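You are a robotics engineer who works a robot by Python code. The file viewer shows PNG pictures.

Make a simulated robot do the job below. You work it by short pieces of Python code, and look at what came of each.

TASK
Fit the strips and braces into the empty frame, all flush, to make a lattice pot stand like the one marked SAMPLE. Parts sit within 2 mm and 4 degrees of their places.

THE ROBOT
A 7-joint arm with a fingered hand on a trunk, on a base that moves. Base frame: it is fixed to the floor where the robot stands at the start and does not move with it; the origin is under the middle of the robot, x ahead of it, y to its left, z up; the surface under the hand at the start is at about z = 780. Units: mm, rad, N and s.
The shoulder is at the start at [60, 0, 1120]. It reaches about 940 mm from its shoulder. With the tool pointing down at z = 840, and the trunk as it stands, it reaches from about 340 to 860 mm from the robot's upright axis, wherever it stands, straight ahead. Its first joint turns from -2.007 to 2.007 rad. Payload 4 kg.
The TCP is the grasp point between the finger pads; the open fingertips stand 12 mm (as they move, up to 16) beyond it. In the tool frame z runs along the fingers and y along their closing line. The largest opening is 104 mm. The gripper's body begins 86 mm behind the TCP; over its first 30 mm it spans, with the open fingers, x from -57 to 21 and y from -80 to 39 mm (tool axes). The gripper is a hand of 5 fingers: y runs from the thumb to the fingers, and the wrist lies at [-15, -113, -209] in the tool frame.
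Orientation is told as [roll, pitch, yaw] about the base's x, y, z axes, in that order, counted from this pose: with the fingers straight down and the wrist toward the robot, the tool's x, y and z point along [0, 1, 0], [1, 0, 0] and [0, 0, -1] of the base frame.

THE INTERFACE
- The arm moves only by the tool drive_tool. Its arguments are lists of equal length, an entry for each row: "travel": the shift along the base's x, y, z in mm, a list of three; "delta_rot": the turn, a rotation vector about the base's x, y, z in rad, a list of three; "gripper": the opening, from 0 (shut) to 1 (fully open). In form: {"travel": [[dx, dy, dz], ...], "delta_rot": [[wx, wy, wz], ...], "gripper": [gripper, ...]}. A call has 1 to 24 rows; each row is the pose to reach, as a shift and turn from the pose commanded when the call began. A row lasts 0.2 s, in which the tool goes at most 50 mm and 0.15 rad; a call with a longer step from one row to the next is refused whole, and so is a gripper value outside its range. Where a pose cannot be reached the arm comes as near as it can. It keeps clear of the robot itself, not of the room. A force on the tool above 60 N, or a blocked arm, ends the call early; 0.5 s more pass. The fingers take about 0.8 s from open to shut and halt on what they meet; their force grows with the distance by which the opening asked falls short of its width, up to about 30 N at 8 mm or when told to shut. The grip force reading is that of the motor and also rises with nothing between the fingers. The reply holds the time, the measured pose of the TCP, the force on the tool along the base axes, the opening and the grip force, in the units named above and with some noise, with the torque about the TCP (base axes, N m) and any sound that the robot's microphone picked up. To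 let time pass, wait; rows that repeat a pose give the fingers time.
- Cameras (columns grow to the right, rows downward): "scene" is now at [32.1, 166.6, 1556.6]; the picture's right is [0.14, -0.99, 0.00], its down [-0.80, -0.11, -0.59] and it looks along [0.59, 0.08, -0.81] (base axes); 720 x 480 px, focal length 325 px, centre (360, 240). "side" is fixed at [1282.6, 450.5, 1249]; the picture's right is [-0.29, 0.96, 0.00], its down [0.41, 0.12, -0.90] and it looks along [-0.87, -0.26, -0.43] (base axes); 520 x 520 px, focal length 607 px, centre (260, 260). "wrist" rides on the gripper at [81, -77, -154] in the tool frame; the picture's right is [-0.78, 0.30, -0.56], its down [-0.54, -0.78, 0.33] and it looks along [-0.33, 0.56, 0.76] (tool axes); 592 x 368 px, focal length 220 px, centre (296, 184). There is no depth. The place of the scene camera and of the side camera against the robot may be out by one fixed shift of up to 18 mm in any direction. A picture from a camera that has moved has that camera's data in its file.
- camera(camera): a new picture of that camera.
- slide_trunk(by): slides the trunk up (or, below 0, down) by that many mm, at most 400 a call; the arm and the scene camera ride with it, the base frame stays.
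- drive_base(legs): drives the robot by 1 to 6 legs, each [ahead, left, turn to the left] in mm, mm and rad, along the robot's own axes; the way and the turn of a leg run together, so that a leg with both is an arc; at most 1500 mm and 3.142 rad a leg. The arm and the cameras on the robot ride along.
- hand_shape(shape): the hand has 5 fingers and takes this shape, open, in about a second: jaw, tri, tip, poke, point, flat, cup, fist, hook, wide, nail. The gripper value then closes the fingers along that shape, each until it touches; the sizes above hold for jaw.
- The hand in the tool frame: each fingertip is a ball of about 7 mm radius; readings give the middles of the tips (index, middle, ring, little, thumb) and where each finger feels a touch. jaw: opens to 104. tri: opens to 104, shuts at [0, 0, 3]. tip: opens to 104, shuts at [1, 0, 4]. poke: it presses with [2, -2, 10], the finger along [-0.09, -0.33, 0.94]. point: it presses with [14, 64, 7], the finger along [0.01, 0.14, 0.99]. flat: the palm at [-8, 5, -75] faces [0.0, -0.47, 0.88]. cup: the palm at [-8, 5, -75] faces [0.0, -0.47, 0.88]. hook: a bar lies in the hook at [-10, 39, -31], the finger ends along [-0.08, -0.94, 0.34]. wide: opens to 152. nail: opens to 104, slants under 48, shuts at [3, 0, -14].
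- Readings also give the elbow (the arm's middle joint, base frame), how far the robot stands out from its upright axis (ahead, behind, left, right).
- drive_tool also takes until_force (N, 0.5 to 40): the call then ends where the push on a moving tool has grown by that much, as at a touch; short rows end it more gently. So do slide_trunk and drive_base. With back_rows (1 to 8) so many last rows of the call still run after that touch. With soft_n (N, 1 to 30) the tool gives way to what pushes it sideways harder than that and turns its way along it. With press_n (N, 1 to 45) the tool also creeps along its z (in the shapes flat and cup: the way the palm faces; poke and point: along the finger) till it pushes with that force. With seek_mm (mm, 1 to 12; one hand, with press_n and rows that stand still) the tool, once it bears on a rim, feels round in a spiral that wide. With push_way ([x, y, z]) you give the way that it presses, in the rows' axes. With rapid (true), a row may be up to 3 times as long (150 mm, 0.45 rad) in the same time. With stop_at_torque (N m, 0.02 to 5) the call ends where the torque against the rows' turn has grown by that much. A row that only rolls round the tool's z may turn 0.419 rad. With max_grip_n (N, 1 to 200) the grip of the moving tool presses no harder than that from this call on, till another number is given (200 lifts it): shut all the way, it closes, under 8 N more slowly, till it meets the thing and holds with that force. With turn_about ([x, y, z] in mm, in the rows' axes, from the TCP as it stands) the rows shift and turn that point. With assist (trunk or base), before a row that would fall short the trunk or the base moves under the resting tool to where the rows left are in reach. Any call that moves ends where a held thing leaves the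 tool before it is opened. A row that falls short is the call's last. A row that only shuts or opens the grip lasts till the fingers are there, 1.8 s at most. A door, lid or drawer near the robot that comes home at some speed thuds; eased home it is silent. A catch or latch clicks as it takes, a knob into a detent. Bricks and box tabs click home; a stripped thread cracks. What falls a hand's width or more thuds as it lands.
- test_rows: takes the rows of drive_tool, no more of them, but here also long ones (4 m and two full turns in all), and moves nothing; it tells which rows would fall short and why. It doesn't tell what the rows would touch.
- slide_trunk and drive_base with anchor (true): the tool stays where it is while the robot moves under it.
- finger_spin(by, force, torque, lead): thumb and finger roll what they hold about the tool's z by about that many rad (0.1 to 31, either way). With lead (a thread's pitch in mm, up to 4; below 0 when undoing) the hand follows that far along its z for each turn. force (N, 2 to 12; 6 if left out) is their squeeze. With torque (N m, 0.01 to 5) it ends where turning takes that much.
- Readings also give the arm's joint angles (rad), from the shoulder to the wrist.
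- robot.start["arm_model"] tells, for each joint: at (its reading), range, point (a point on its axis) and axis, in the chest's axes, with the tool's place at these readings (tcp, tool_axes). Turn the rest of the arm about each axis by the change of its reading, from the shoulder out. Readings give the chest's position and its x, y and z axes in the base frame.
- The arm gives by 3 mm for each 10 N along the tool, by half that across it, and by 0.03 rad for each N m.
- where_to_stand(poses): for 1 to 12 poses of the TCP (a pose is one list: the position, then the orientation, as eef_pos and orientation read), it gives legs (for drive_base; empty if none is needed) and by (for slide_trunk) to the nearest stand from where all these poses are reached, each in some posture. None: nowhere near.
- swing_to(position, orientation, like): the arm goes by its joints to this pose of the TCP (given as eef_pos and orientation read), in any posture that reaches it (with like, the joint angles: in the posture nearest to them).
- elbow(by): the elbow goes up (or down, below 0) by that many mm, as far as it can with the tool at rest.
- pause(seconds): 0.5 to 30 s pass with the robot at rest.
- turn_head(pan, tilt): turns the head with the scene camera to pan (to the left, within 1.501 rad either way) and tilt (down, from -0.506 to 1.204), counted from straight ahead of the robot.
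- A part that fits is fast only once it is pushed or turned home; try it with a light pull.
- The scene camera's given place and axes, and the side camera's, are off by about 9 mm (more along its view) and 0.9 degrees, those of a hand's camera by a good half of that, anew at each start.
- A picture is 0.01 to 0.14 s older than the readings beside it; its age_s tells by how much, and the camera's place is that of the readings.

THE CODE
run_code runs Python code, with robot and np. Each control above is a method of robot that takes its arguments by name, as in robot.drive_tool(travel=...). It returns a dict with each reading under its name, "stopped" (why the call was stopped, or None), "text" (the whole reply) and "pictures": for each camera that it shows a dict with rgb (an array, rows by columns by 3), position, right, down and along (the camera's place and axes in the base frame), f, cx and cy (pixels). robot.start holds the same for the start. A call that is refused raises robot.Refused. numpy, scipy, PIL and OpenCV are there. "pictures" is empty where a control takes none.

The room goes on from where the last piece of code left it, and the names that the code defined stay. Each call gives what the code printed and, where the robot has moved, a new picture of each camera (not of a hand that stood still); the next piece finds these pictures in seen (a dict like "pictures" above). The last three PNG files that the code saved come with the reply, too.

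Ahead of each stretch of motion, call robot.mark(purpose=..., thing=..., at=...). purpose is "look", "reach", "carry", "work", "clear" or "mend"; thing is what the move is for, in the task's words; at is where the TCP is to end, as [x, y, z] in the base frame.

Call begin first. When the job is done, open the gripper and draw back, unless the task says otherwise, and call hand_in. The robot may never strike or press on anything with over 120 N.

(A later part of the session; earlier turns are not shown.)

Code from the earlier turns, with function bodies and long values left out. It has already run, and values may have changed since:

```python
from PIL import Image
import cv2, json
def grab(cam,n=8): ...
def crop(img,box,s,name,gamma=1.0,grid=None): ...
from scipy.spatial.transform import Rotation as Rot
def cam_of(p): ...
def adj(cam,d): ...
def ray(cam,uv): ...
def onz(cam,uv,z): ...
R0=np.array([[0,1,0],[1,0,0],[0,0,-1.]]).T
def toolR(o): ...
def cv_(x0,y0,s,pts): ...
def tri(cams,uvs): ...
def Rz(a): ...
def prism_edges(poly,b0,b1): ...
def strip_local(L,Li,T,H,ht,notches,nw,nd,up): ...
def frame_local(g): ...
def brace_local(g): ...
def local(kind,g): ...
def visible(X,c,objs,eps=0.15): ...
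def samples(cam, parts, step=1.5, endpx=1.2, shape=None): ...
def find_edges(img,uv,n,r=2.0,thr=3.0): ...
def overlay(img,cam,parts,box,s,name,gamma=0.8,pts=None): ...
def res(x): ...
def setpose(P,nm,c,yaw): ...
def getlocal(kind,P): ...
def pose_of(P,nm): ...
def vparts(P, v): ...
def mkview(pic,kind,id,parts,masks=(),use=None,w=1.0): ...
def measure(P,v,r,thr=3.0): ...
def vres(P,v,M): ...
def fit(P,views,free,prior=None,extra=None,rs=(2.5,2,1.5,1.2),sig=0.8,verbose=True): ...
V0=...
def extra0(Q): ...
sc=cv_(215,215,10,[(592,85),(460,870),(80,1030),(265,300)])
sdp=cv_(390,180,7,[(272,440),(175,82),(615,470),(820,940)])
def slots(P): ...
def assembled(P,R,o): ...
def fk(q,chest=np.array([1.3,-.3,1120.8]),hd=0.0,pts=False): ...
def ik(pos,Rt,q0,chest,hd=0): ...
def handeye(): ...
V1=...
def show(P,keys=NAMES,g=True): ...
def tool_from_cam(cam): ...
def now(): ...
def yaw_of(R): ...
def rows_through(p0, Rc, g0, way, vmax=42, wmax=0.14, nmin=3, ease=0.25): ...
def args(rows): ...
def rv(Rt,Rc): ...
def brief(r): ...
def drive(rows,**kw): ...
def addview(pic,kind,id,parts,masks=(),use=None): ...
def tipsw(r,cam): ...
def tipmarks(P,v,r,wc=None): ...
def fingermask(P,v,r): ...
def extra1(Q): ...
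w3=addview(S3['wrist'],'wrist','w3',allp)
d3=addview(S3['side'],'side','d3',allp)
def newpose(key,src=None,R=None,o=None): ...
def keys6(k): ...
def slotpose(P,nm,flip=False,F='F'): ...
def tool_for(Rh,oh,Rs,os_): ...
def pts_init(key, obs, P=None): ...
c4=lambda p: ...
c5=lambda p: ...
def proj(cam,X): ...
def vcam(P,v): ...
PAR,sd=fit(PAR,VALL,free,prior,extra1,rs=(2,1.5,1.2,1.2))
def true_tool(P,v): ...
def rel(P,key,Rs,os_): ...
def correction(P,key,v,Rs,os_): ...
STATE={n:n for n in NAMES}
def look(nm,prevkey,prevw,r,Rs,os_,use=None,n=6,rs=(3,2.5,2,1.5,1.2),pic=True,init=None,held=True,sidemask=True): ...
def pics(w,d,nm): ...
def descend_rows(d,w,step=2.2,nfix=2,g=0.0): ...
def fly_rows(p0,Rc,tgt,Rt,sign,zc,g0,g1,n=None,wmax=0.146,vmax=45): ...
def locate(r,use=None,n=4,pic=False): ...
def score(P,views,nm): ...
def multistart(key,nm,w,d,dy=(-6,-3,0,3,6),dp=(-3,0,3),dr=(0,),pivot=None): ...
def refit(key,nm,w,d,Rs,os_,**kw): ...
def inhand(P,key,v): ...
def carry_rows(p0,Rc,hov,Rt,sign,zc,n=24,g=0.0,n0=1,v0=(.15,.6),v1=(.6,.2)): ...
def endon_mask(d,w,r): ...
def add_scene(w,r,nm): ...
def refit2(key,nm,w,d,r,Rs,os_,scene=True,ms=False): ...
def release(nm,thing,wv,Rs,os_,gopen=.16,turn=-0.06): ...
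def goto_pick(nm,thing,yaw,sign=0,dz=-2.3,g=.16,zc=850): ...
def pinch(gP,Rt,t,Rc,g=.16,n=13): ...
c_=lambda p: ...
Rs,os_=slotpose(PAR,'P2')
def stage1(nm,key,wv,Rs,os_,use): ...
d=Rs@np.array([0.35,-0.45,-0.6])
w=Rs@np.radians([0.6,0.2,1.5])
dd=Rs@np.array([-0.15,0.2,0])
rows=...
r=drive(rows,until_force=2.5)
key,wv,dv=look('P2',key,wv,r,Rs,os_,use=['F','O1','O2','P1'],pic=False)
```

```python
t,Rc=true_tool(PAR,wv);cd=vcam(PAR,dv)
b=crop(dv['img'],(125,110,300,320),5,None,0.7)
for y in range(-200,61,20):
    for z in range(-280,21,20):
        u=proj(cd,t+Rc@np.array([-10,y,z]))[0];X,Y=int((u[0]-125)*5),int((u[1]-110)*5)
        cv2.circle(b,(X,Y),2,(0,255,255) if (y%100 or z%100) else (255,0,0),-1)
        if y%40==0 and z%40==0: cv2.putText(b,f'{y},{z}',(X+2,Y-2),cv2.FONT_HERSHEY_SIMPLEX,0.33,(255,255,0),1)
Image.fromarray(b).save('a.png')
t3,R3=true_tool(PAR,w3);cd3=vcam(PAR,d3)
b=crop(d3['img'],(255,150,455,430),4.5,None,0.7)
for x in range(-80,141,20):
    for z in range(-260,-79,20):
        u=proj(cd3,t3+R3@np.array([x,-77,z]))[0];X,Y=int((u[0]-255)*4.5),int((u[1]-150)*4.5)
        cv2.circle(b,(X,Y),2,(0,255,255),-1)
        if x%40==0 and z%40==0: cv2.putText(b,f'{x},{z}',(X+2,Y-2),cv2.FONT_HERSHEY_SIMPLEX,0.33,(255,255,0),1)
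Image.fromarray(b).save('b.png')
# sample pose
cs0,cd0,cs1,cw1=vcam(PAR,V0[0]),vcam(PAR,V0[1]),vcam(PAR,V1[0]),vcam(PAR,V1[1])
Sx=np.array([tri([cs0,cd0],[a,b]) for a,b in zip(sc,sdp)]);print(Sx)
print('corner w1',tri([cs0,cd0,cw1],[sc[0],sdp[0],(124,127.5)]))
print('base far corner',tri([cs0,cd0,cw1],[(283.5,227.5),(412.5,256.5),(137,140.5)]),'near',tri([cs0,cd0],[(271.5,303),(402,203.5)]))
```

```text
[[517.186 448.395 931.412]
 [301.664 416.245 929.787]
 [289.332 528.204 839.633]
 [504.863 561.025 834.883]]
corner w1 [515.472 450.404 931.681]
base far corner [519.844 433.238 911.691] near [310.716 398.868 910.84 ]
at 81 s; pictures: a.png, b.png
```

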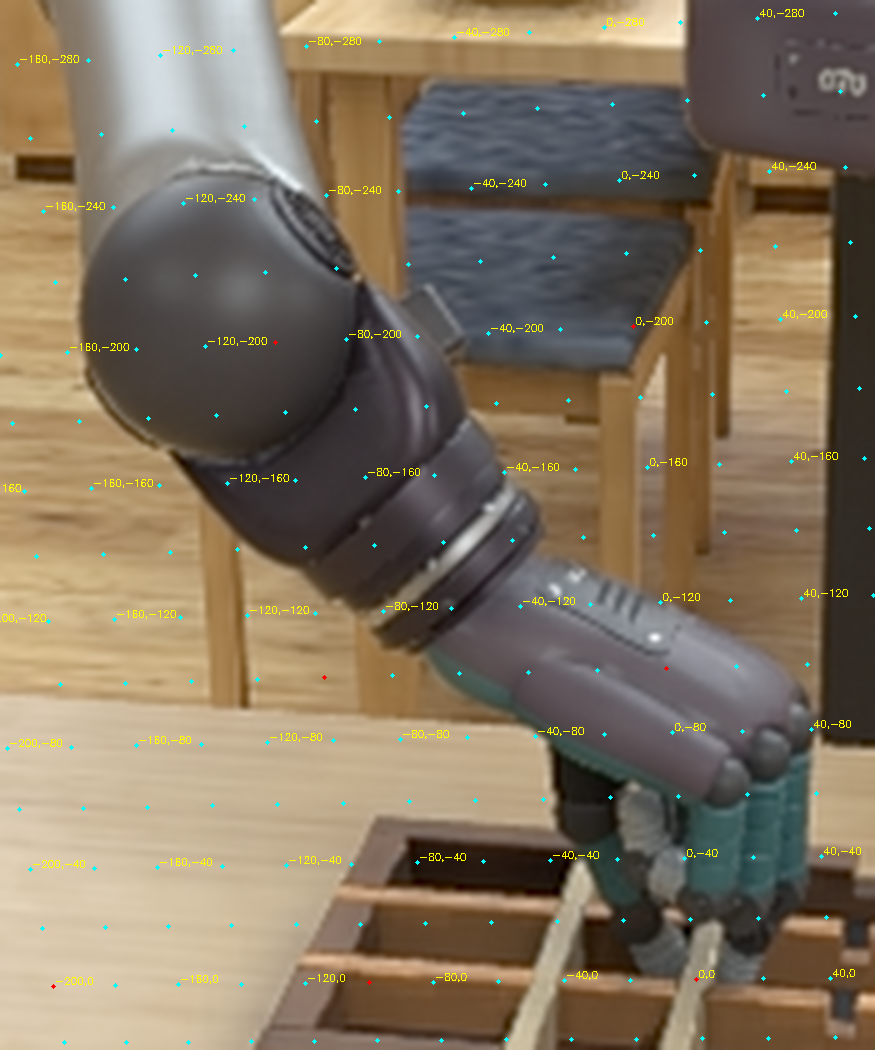

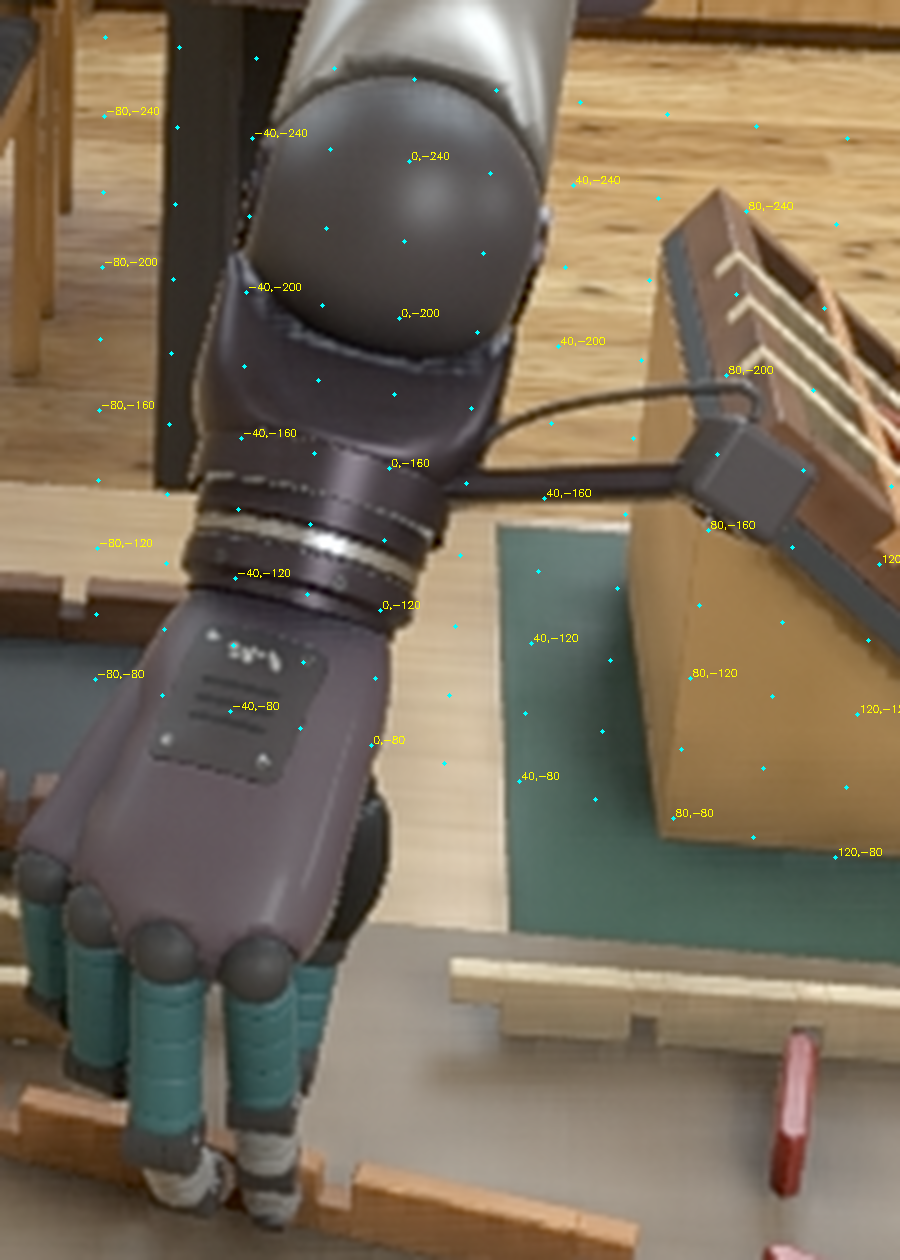

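```python
# sample as a convex body, hand as spheres
top=Sx.copy();top[0]=[516,449.5,932];top[1]=[302,416.5,931]
body=np.r_[top,[[520,433,912],[306,399,911]],[[520,433,783],[306,399,783],[505,570,783],[289,537,783]]]
from scipy.spatial import ConvexHull
eq=ConvexHull(body).equations
SPH=[((-15,-113,-209),42),((-15,-95,-185),40),((-15,-80,-165),38),((-15,-65,-145),33),((-15,-52,-128),30),((-15,-25,-100),35),((-15,10,-85),35),((84,-81,-160),22),((60,-79,-157),7),((40,-78,-155),7),((22,-76,-152),7),((0,-25,-40),16)]
def clearance(p0,Rc,rows):
    out=[]
    for row in rows:
        R=Rot.from_rotvec(row[3:6]).as_matrix()@Rc;t=p0+row[:3]
        out.append(min((eq[:,:3]@(t+R@np.array(c))+eq[:,3]).max()-rad for c,rad in SPH))
    return np.round(out)
Rp,op=pose_of(PAR,'P3')
for roll in(0,12):
    Rt=toolR([0,0,PAR['P3.yaw']-np.pi/2])@Rot.from_euler('x',0).as_matrix()
    Rt=Rz(PAR['P3.yaw']-np.pi/2)@Rot.from_euler('x',roll,degrees=True).as_matrix()@Rot.from_euler('y',-4.5,degrees=True).as_matrix()@R0
    print(roll,clearance(op+[0,0,-4.2],Rt,[np.zeros(7)]),np.degrees(yaw_of(Rt)))
gP=op+Rt@np.array([0,0.3,0])+[0,0,-4.2];hov=gP+Rt@np.array([0,0,-22])
rows=fly_rows(t+[3,1,32],Rz(-.06)@Rc,hov,Rt,0,850,.16,.16);cl=clearance(t+[3,1,32],Rz(-.06)@Rc,rows);print(cl)
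assert cl.min()>15
def release(nm,thing,wv,Rs,os_,gopen=.16,turn=-0.06,sink=0.0):
    newpose(nm+'s',R=Rs,o=os_);STATE[nm]=nm+'s'
    t,Rc=true_tool(PAR,wv)
    robot.mark(purpose="clear",thing=thing,at=(t+[3,1,32]).round(1).tolist())
    rows=([np.r_[0,0,-sink,0,0,0,0]] if sink else [])+[np.r_[0,0,-sink,0,0,0,gopen-.01],np.r_[0,0,1-sink,0,0,0,gopen],np.r_[0,0,14,0,0,0,gopen],np.r_[3,1,32,0,0,turn,gopen]]
    return drive(rows)
r=release('P2',"second pale strip",wv,Rs,os_,sink=0.7)
p0,Rc=now();rows=fly_rows(p0,Rc,hov,Rt,0,850,.16,.16)
tr=robot.test_rows(**args(rows));print(tr['text']);assert 'every row is in reach' in tr['text']
robot.mark(purpose="reach",thing="third pale strip",at=gP.round(1).tolist())
r=drive(rows);print('wanted',hov)
wv,t,Rc=locate(r,use=['P3','B1','B2'],pic=True)
```

```text
0 [4.] [-0.    -4.5    9.374]
12 [15.] [12.036 -4.401  8.437]
12 rows; max turn 0.142 max step 32.6
[167. 159. 144. 125. 102.  79.  56.  46.  35.  41.  30.  23.]
{'stopped': None, 'time_s': 83.3, 'eef_pos': [522.4, 225.5, 836.9], 'orientation': [0.0, -0.093, 1.656], 'wrist_force': [-0.4, -1.4, -0.4], 'ft_torque': [0.05, 0.0, -0.01], 'gripper_width': 14.8, 'grip_force': 0.1}
['fingertips: [[1.5, 14.9, 3.3], [-8.0, -4.2, -47.5], [-25.4, -7.6, -54.8], [-35.6, -7.6, -61.9], [0.3, -15.6, 3.2]]', 'joint angles: [0.908, 1.665, 1.407, 1.41, -0.906, 1.152, -1.367]', 'elbow: [249.8, -76.3, 1096.9]', "joints allow a turn about the tool's z of: [0.873, -2.094]"]
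tool [521.635 226.855 836.71 ] [-0.24  -5.345 94.908]
12 rows; max turn 0.142 max step 32.5
every row is in reach
fingertips at the last pose, as now bent (base frame): [[645.0, 450.0, 823.0], [625.0, 427.0, 869.0], [625.0, 409.0, 873.0], [625.0, 396.0, 878.0], [614.0, 444.0, 821.0]]
{'stopped': None, 'time_s': 86.8, 'eef_pos': [629.3, 445.7, 824.2], 'orientation': [0.21, -0.072, 0.147], 'wrist_force': [-0.3, 0.0, 0.3], 'ft_torque': [0.01, -0.01, -0.03], 'gripper_width': 14.8, 'grip_force': 0.0}
['fingertips: [[1.5, 14.9, 3.3], [-8.0, -4.2, -47.5], [-25.4, -7.6, -54.8], [-35.6, -7.6, -61.9], [0.3, -15.6, 3.2]]', 'joint angles: [-0.351, 1.047, -0.017, 1.477, -0.351, -0.136, 0.628]', 'elbow: [316.4, 304.2, 1304.1]', "joints allow a turn about the tool's z of: [2.094, -2.094]"]
tool [629.382 446.088 824.214] [11.847 -4.229  8.464]
wanted [628.625 447.735 824.717]
n 340 mad 0.208 prior chi2 2.6
viewcorr [-0.698  0.377 -0.954 -0.     0.001  0.003] true tool [628.227 446.451 824.481] [11.91  -4.262  8.301]
at 87 s; pictures: scene, wrist, side, a.png
```

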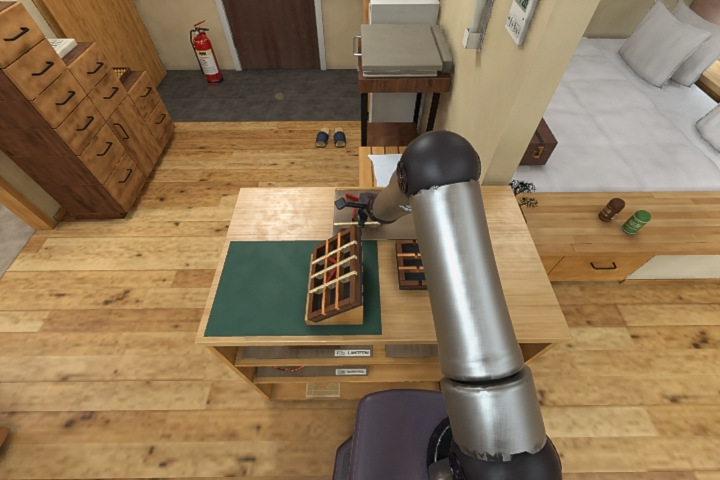

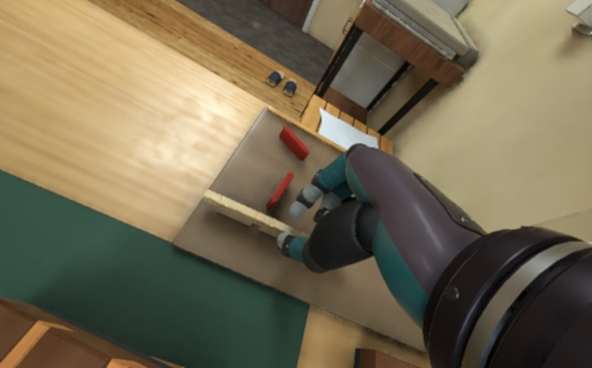

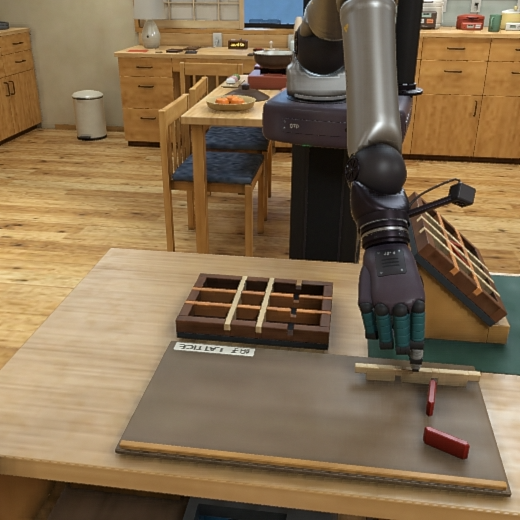

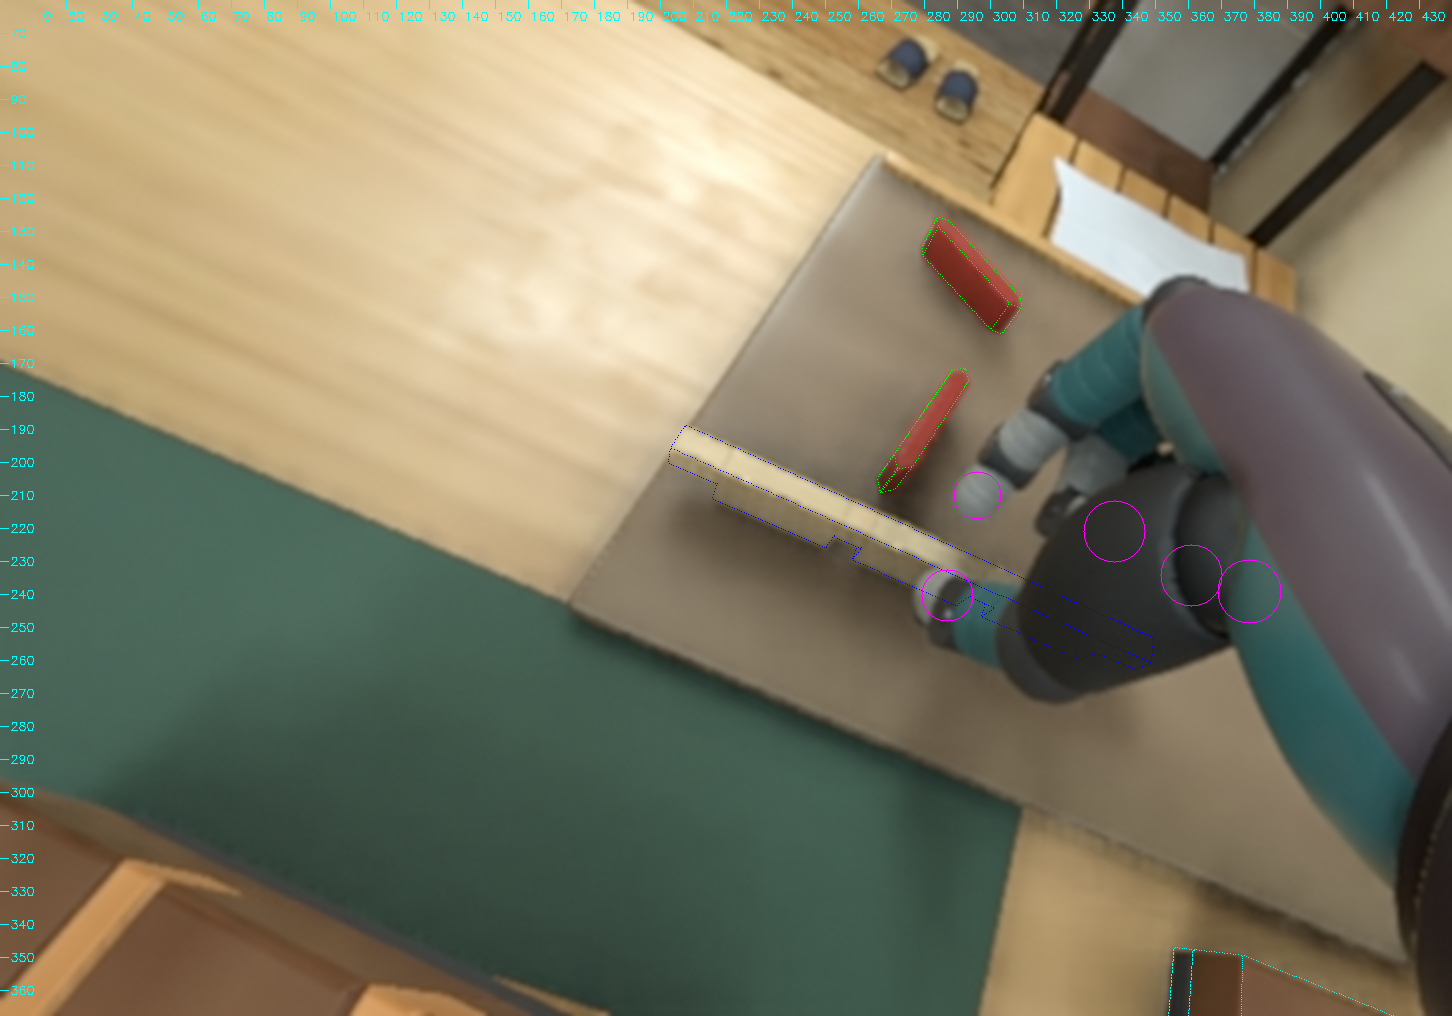

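```python
gP=gP+Rp@np.array([-0.7,0,0])
d=gP-t;w=rv(Rt,Rc);print(d,np.degrees(w))
e=gP-(gP+Rt@np.array([0,0,-22]))
rows=[np.r_[d-e*(1-s),w,g] for s,g in[(.35,.16),(.75,.15),(1,.13),(1,.13),(1,0)]]
print(clearance(t,Rc,rows))
r=drive(rows,max_grip_n=5)
key,wv,dv=look('P3','P3',wv,r,Rp,op,use=['B1','B2'],held=False,pic=False)
refit(key,'P3',wv,dv,Rp,op,dy=(-6,-3,0,3,6),dp=(-2,0,2))
Rh,oh=inhand(PAR,key,wv);print(Rh,oh)
p0,Rc=true_tool(PAR,wv)
Rs,os_=slotpose(PAR,'P3');tS,RtS=tool_for(Rh,oh,Rs,os_);print(tS,np.degrees(yaw_of(RtS)))
rows=carry_rows(p0,Rc,tS+[0,0,26],RtS,0,852,n=14,v0=(.15,.7),v1=(.7,.25))
print(clearance(p0,Rc,rows));print(robot.test_rows(**args(rows))['text'])
```

```text
[  1.473   5.374 -21.218] [ 0.144 -0.12   0.146]
[21. 20. 15. 15. 15.]
{'stopped': None, 'time_s': 89.5, 'eef_pos': [631.8, 451.8, 803.0], 'orientation': [0.21, -0.073, 0.148], 'wrist_force': [0.3, 0.3, 0.7], 'ft_torque': [0.02, 0.02, -0.02], 'gripper_width': 2.2, 'grip_force': 5.3}
['mean force: [0.31, -0.01, 0.26]', 'fingertips: [[1.3, 8.6, 4.9], [-8.0, -2.8, -55.6], [-25.8, -6.0, -62.9], [-36.4, -7.1, -68.5], [0.2, -8.8, 3.0]]', 'touch: [[0.7, 4.1, 4.4], -, -, -, [-0.4, -3.9, 3.8]]', 'joint angles: [-0.374, 1.103, -0.037, 1.44, -0.328, -0.157, 0.63]', 'elbow: [322.1, 314.0, 1283.6]', "joints allow a turn about the tool's z of: [2.094, -0.524]"]
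tool [631.495 452.775 802.703] [11.905 -4.252  8.411]
predicted P3h34 along,across,up [0. 0. 0.] roll,pitch,yaw deg [0. 0. 0.]
n 533 mad 0.183 prior chi2 1.3
measured P3h34 along,across,up [-0.54 -1.79  1.3 ] roll,pitch,yaw deg [ 0.02 -0.18  1.97]
sd [0.372 0.225 0.254 0.231 0.551 0.179] viewcorr [ 0.271  0.531 -0.301 -0.004  0.002  0.002]
n 533 mad 0.182 prior chi2 1.3
score 295 P3h34 along,across,up [-0.54 -1.79  1.3 ] roll,pitch,yaw deg [ 0.02 -0.18  1.97]
[[ 0.979 -0.039  0.201]
 [-0.055 -0.996  0.073]
 [ 0.197 -0.082 -0.977]] [ 1.794  1.039 -5.758]
[512.623 268.09  803.48 ] [11.627 -4.162 94.977]
max turn 0.1402 max step 29.7
[ 21.  24.  41.  41.  42.  53.  57.  76.  93. 108. 119. 125. 126. 125.]
every row is in reach
fingertips at the last pose, as now bent (base frame): [[511.0, 277.0, 828.0], [533.0, 262.0, 884.0], [552.0, 261.0, 887.0], [564.0, 261.0, 890.0], [514.0, 259.0, 827.0]]
at 90 s; pictures: scene, wrist, side, a.png, c.png, b.png
```

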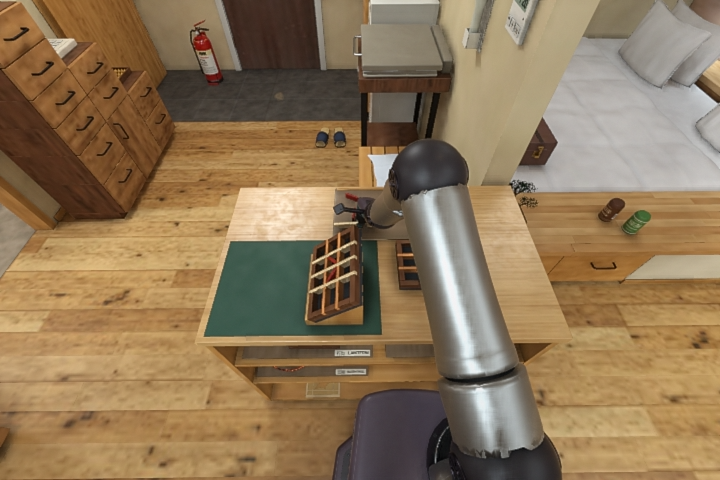

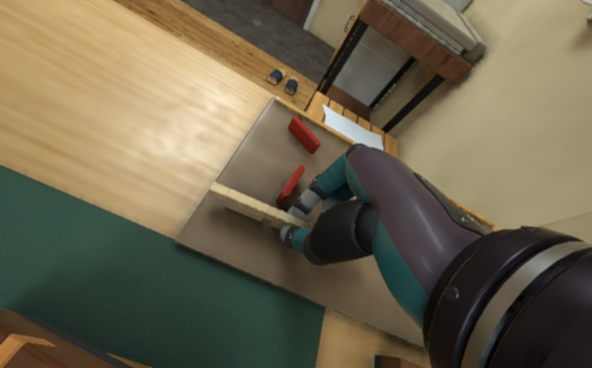

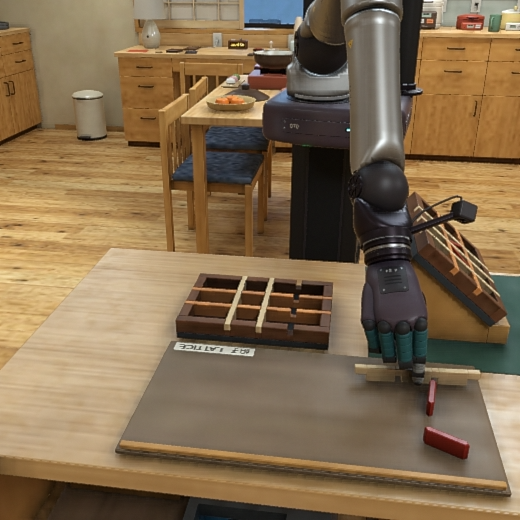

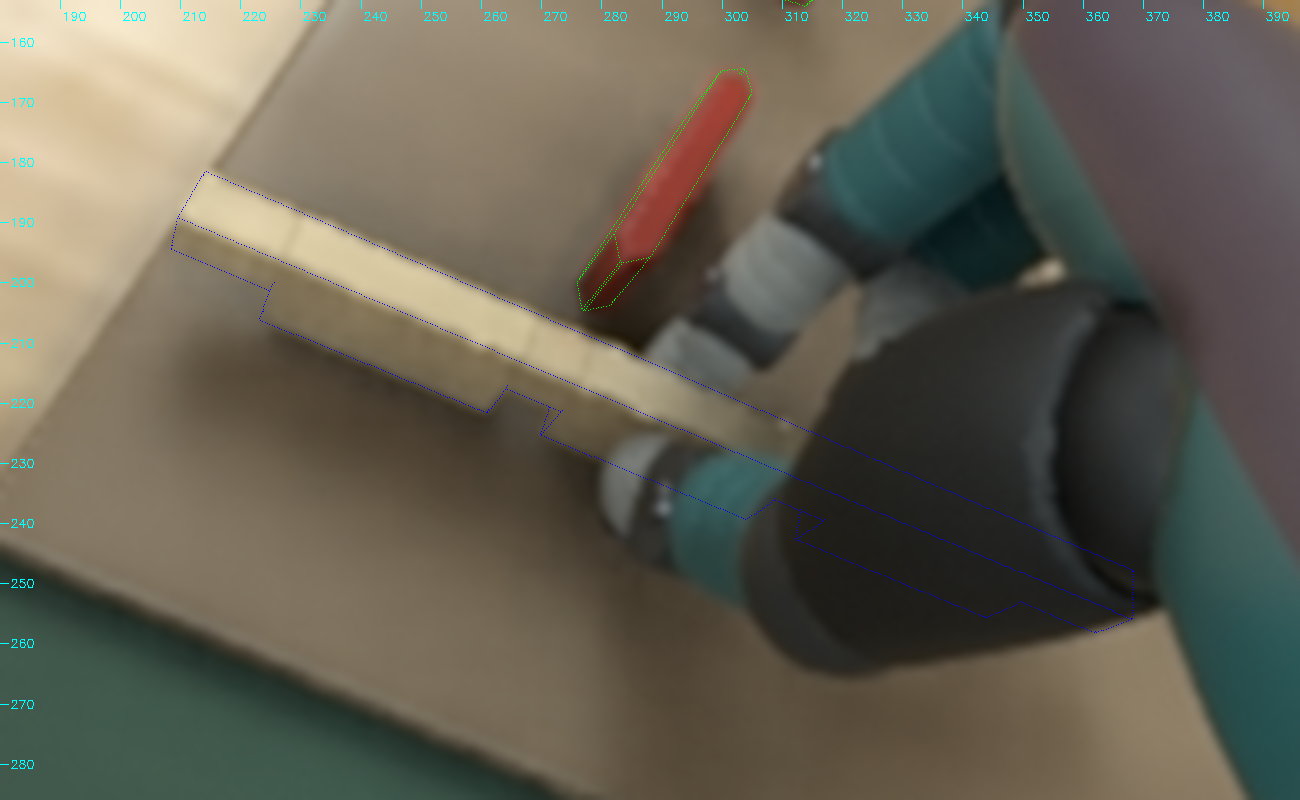

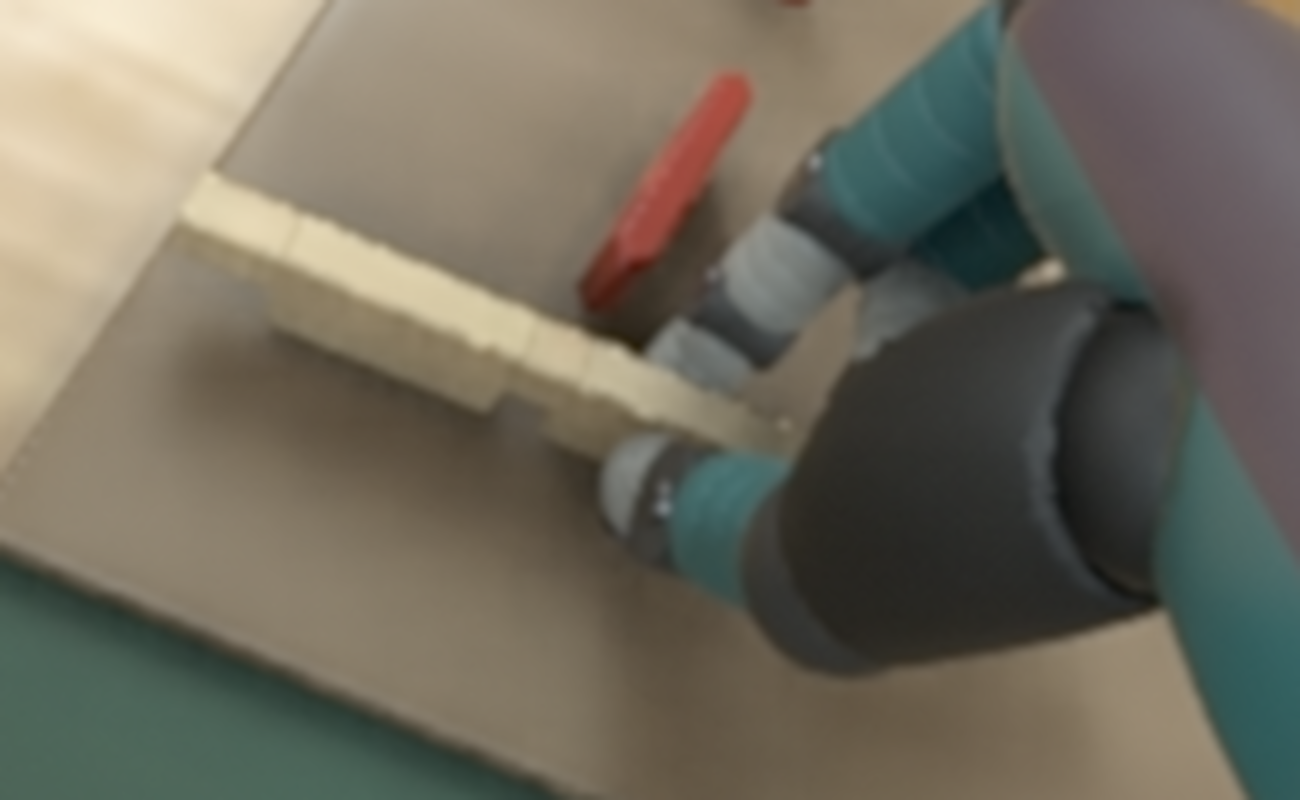

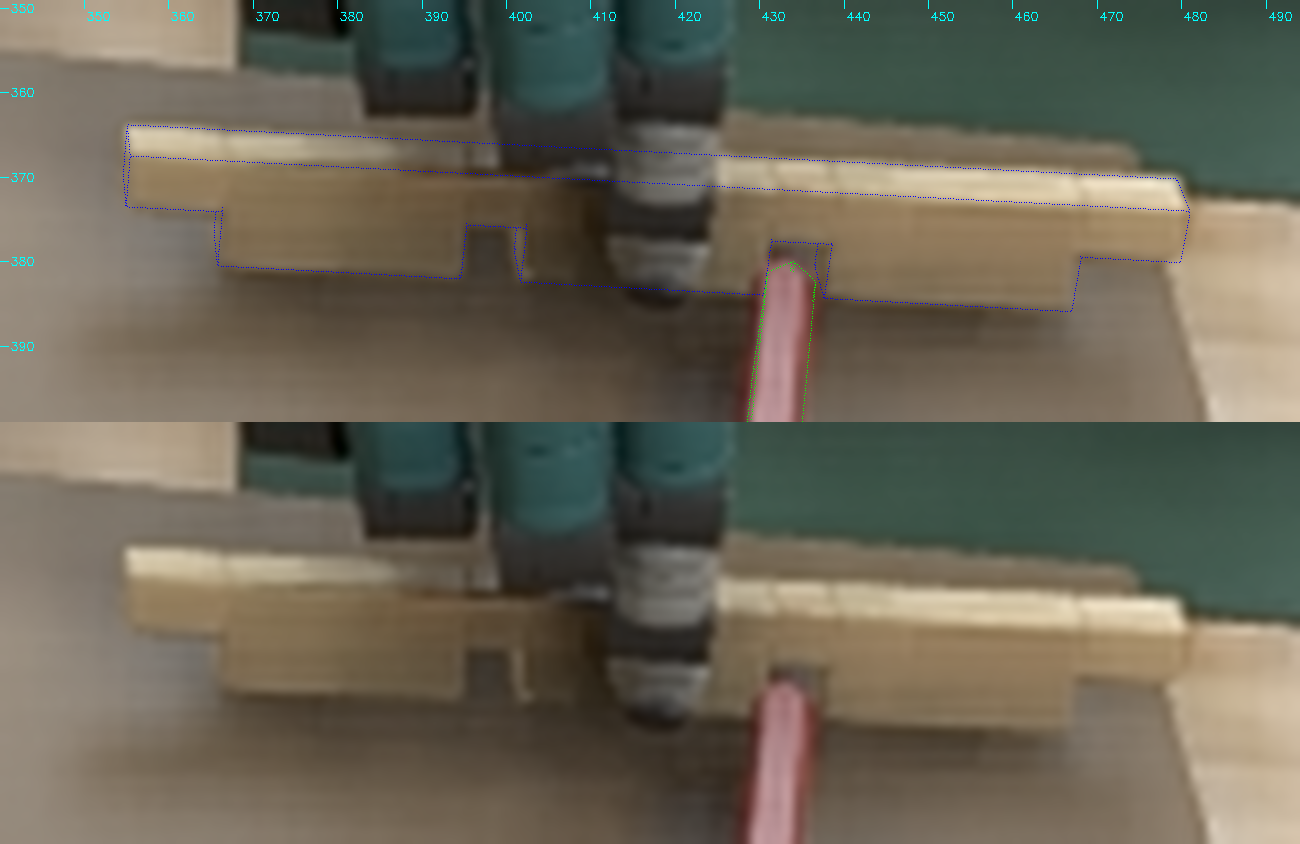

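```python
def strip_clear(p0,Rc,rows,Rh,oh,half=76):
    out=[]
    rr=np.r_[np.zeros((1,7)),rows];rr=np.array([rr[i]*(1-s)+rr[i+1]*s for i in range(len(rows)) for s in(.5,1)])
    for row in rr:
        R=Rot.from_rotvec(row[3:6]).as_matrix()@Rc;t=p0+row[:3]
        out.append(min((eq[:,:3]@(t+R@(oh+Rh@np.array([a,0,-10])))+eq[:,3]).max()-10 for a in np.linspace(-half,half,9)))
    return np.round(out)
print('straight',strip_clear(p0,Rc,rows,Rh,oh).min())
n=len(rows);k=np.arange(1,n+1);ss=lambda u:(lambda u:u*u*(3-2*u))(np.clip(u,0,1))
D=rows[-1,:2].copy();rows[:,0]=D[0]*ss((k-4.5)/(n-5.5));rows[:,1]=D[1]*ss((k-2)/(n-4.5))
print('bowed',strip_clear(p0,Rc,rows,Rh,oh).min(),clearance(p0,Rc,rows),np.linalg.norm(np.diff(rows[:,:3],axis=0),axis=1).max())
tr=robot.test_rows(**args(rows));print(tr['text']);assert 'every row is in reach' in tr['text'] and strip_clear(p0,Rc,rows,Rh,oh).min()>25
robot.mark(purpose="carry",thing="third pale strip",at=tS.round(1).tolist())
r=drive(rows)
key,wv,dv=look('P3',key,wv,r,Rs,os_,use=['F','O1','O2','P1','P2'],pic=False)
refit2(key,'P3',wv,dv,r,Rs,os_,ms=True)
print(inhand(PAR,key,wv))
```

```text
straight 1.0
bowed 25.0 [ 21.  24.  42.  43.  57.  72.  81. 102. 119. 131. 135. 130. 126. 125.] 33.915297242270086
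every row is in reach
fingertips at the last pose, as now bent (base frame): [[511.0, 277.0, 828.0], [533.0, 262.0, 884.0], [552.0, 261.0, 887.0], [564.0, 261.0, 890.0], [514.0, 259.0, 827.0]]
Traceback (most recent call last):
  File "code56", line 13, in <module>
    tr=robot.test_rows(**args(rows));print(tr['text']);assert 'every row is in reach' in tr['text'] and strip_clear(p0,Rc,rows,Rh,oh).min()>25
                                                              ^^^^^^^^^^^^^^^^^^^^^^^^^^^^^^^^^^^^^^^^^^^^^^^^^^^^^^^^^^^^^^^^^^^^^^^^^^^^^^^^
AssertionError
at 90 s; pictures: scene, wrist, side
```

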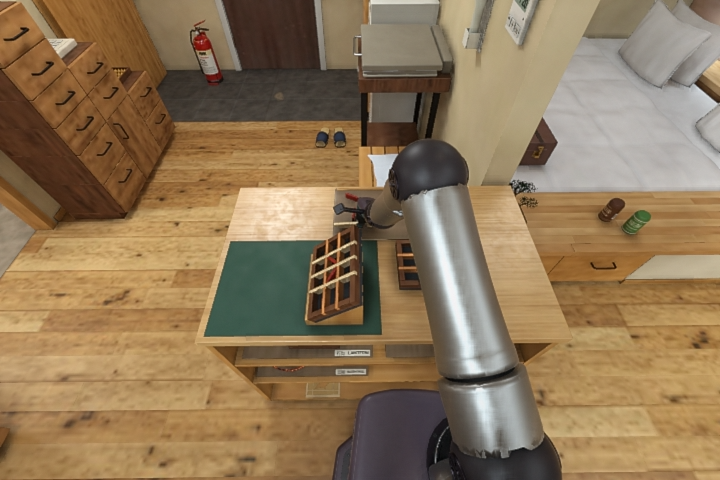

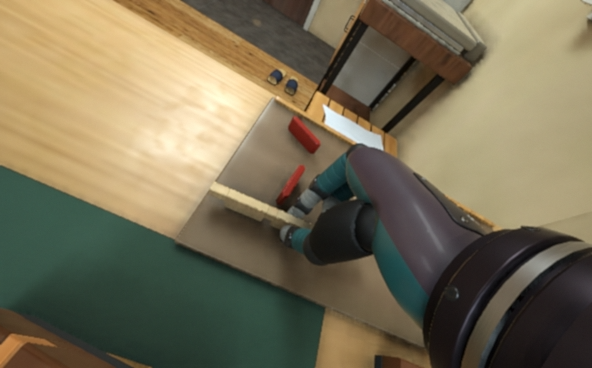

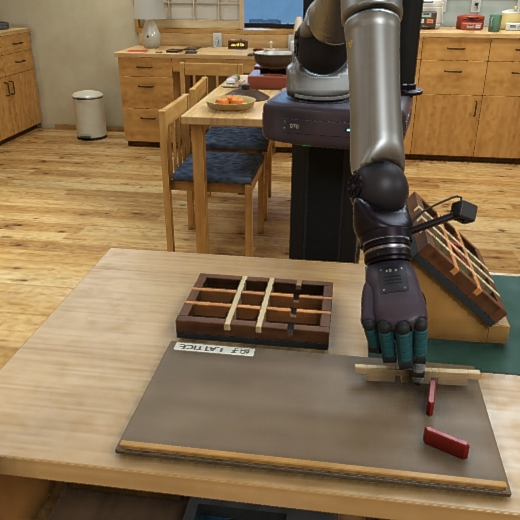

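```python
rows[:,0]=D[0]*ss((k-5.2)/(n-6.2));rows[:,1]=D[1]*ss((k-1.8)/(n-4.8))
print('bowed',strip_clear(p0,Rc,rows,Rh,oh).min(),clearance(p0,Rc,rows),np.linalg.norm(np.diff(rows[:,:3],axis=0),axis=1).max())
tr=robot.test_rows(**args(rows));print(tr['text']);assert 'every row is in reach' in tr['text'] and strip_clear(p0,Rc,rows,Rh,oh).min()>25
robot.mark(purpose="carry",thing="third pale strip",at=tS.round(1).tolist())
r=drive(rows)
key,wv,dv=look('P3',key,wv,r,Rs,os_,use=['F','O1','O2','P1','P2'],pic=False)
refit2(key,'P3',wv,dv,r,Rs,os_,ms=True)
print(inhand(PAR,key,wv))
```

```text
bowed 33.0 [ 21.  24.  44.  47.  59.  82.  92. 114. 130. 138. 137. 130. 126. 125.] 33.77120027211427
every row is in reach
fingertips at the last pose, as now bent (base frame): [[511.0, 277.0, 828.0], [533.0, 262.0, 884.0], [552.0, 261.0, 887.0], [564.0, 261.0, 890.0], [514.0, 259.0, 827.0]]
{'stopped': None, 'time_s': 93.3, 'eef_pos': [513.0, 267.6, 830.9], 'orientation': [0.211, -0.075, 1.661], 'wrist_force': [0.4, -0.7, -0.5], 'ft_torque': [-0.03, 0.03, 0.0], 'gripper_width': 1.0, 'grip_force': 4.5}
['fingertips: [[1.3, 8.6, 4.9], [-7.6, -2.7, -56.8], [-25.6, -4.6, -64.3], [-37.2, -5.1, -68.4], [-0.9, -8.9, 3.5]]', 'touch: [[1.4, 3.6, 3.8], -, -, -, [0.4, -4.3, 4.2]]', 'joint angles: [0.733, 1.641, 1.34, 1.276, -0.799, 1.25, -1.269]', 'elbow: [290.1, -36.9, 1112.5]', "joints allow a turn about the tool's z of: [4.712, -1.745]"]
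tool [513.638 268.204 830.925] [12.023 -4.136 95.056]
predicted P3h35 along,across,up [ 0.4   1.08 27.88] roll,pitch,yaw deg [-0.14 -0.42  0.24]
n 1940 mad 0.286 prior chi2 3.3
measured P3h35 along,across,up [ 0.05  0.04 29.75] roll,pitch,yaw deg [10.29 -3.27  2.5 ]
sd [0.336 0.597 1.067 0.609 1.469 1.003] viewcorr [-1.279  0.61  -1.421  0.004 -0.001 -0.001]
n 2028 mad 0.279 prior chi2 3.3
P3h35 along,across,up [ 0.11  2.54 28.8 ] roll,pitch,yaw deg [-2.48 -2.71  4.01]
sd [0.299 0.35  0.772 0.395 0.577 0.723]
with scene P3h35 along,across,up [ 0.26  2.22 28.13] roll,pitch,yaw deg [-2.29 -2.12  3.68]
(array([[ 0.98 , -0.105,  0.17 ],
       [-0.113, -0.993,  0.038],
       [ 0.164, -0.056, -0.985]]), array([ 1.648, -0.062, -6.067]))
at 93 s; pictures: scene, wrist, side, a.png, b.png, c.png
```

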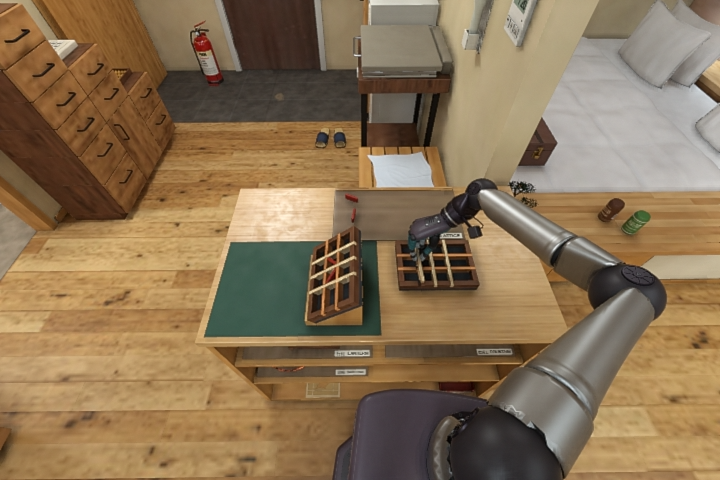

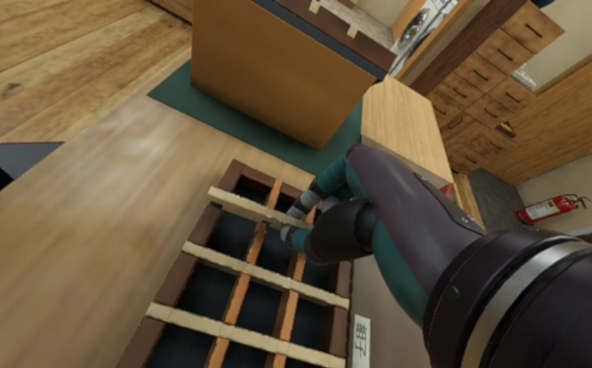

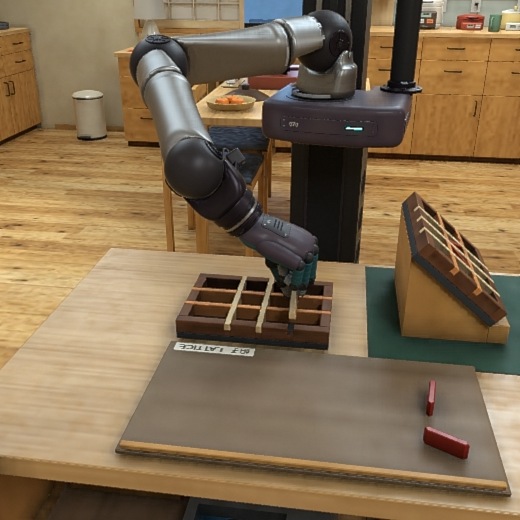

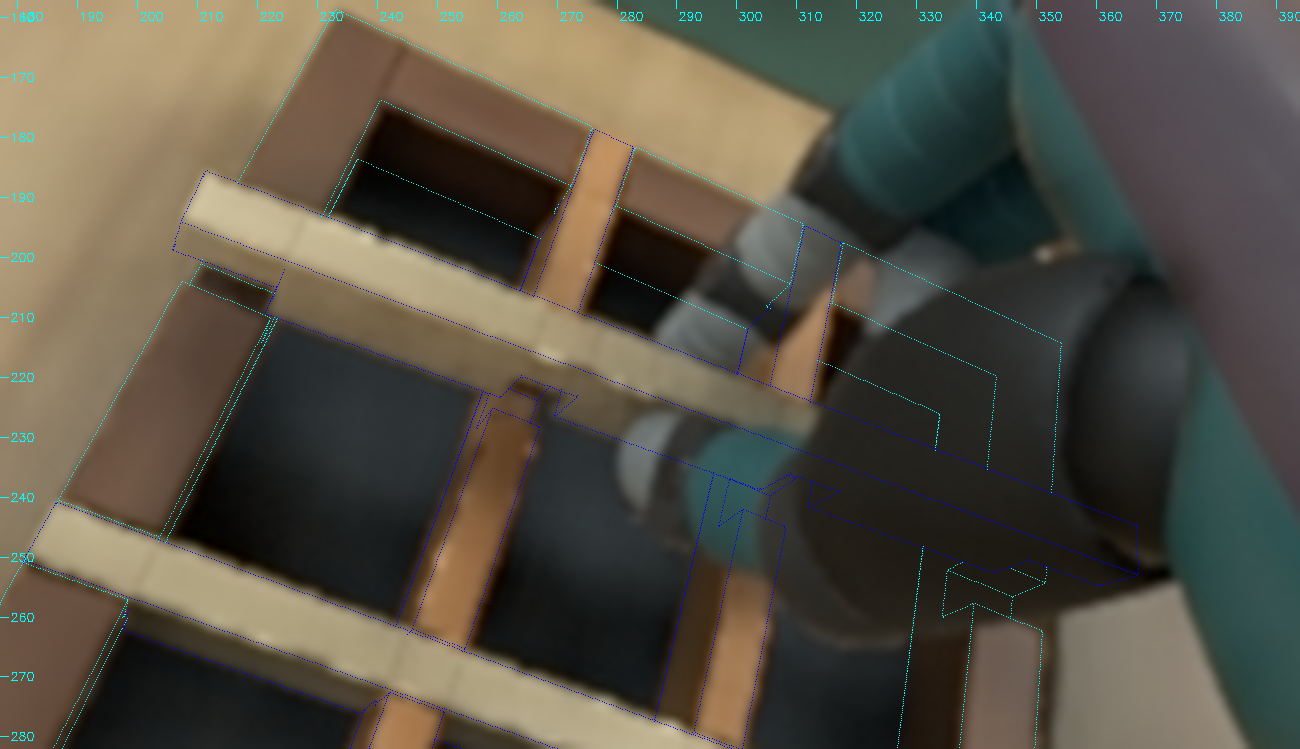

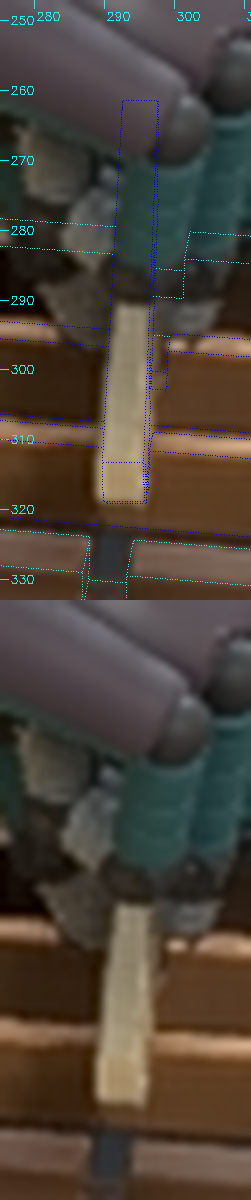

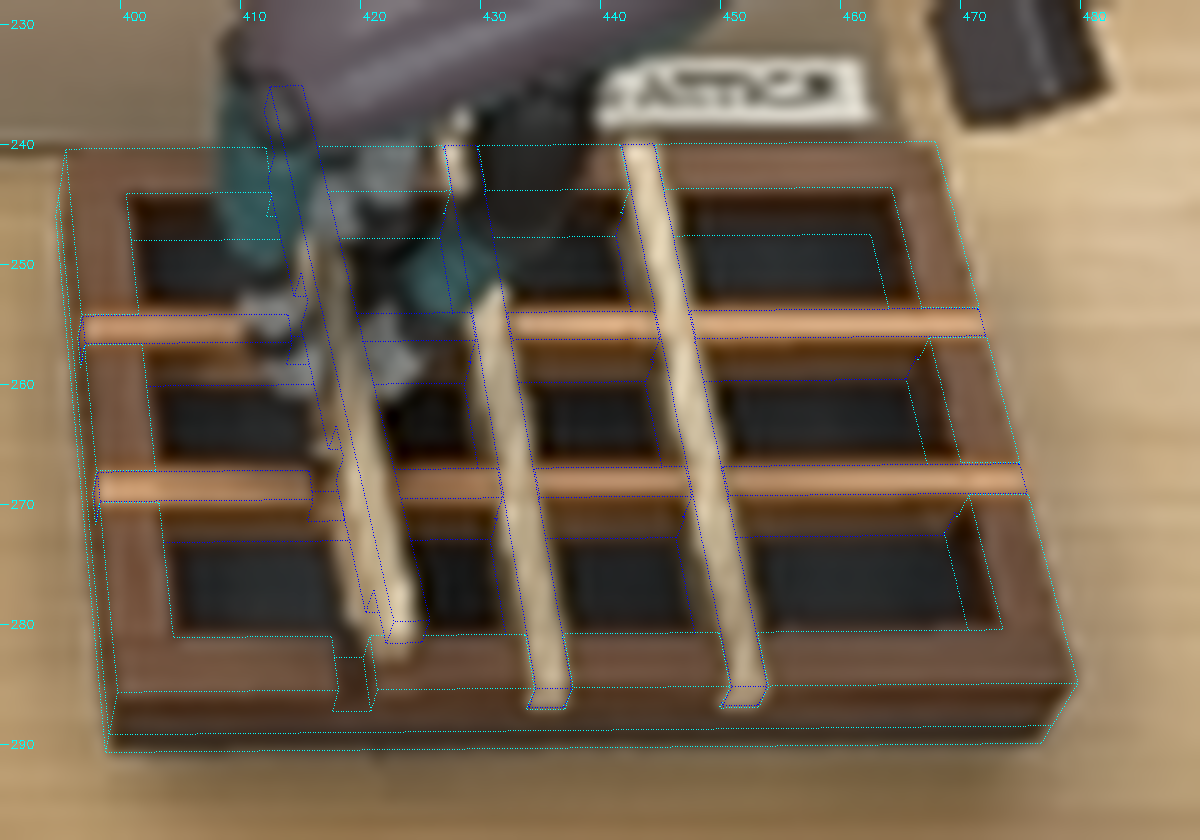

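```python
def refit3(key,nm,w,d,r,Rs,os_,ytop=None,dy=(-3,-1.5,0,1.5),dp=(-2,0,2,4),dr=(-3,0,3),top=3):
    if ytop: d['masks']=[[(0,0),(520,0),(520,ytop),(0,ytop)]]+d['masks'][1:]
    s=add_scene(w,r,nm);u=w['use'];w['use']=[nm]
    R,o=pose_of(PAR,key);res_=[]
    for a in dy:
      for b in dp:
        for c in dr:
            Rn=R@Rot.from_euler('xyz',np.radians([c,b,a])).as_matrix();pv=np.array([0,0,-9.])
            newpose(key,R=Rn,o=o+R@pv-Rn@pv)
            P,_=fit(PAR,[w,d,s],keys6(key),{k:(PAR[k],q) for k,q in zip(keys6(key),[3,3,3,.1,.1,.1])},rs=(2.5,1.8,1.3,1.2),verbose=False)
            res_.append((sum(score(P,[v],nm) for v in(w,d,s)),[round(score(P,[v],nm),1) for v in(w,d,s)],P))
    res_.sort(key=lambda x:-x[0]);last=None
    for sc_,l,P in res_:
        if last is None or last-sc_>1.5:
            print(round(sc_,1),[float(x) for x in l],end=' ');rel(P,key,Rs,os_);last=sc_;top-=1
            if top==0: break
    PAR.update(res_[0][2]);w['use']=u;pics(w,d,nm)
    overlay(s['img'],vcam(PAR,s),vparts(PAR,s),(390,228,490,298),12,'c.png')
refit3(key,'P3',wv,dv,r,Rs,os_,ytop=292,top=5)
```

```text
170.4 [121.6, 34.6, 14.2] P3h35 along,across,up [ 0.65  1.5  26.59] roll,pitch,yaw deg [-2.   -0.75  2.91]
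168.9 [120.4, 32.9, 15.6] P3h35 along,across,up [ 0.69  1.41 26.55] roll,pitch,yaw deg [-1.87 -0.35  2.79]
167.2 [120.2, 31.3, 15.8] P3h35 along,across,up [ 0.69  1.46 26.67] roll,pitch,yaw deg [-1.88 -0.04  2.66]
165.0 [120.7, 40.3, 4.0] P3h35 along,across,up [ 0.15  2.45 28.6 ] roll,pitch,yaw deg [-2.47 -2.56  3.92]
83.8 [36.5, 32.4, 14.9] P3h35 along,across,up [ 1.52  1.31 28.28] roll,pitch,yaw deg [3.8  4.59 2.96]
at 93 s; pictures: a.png, b.png, c.png
```

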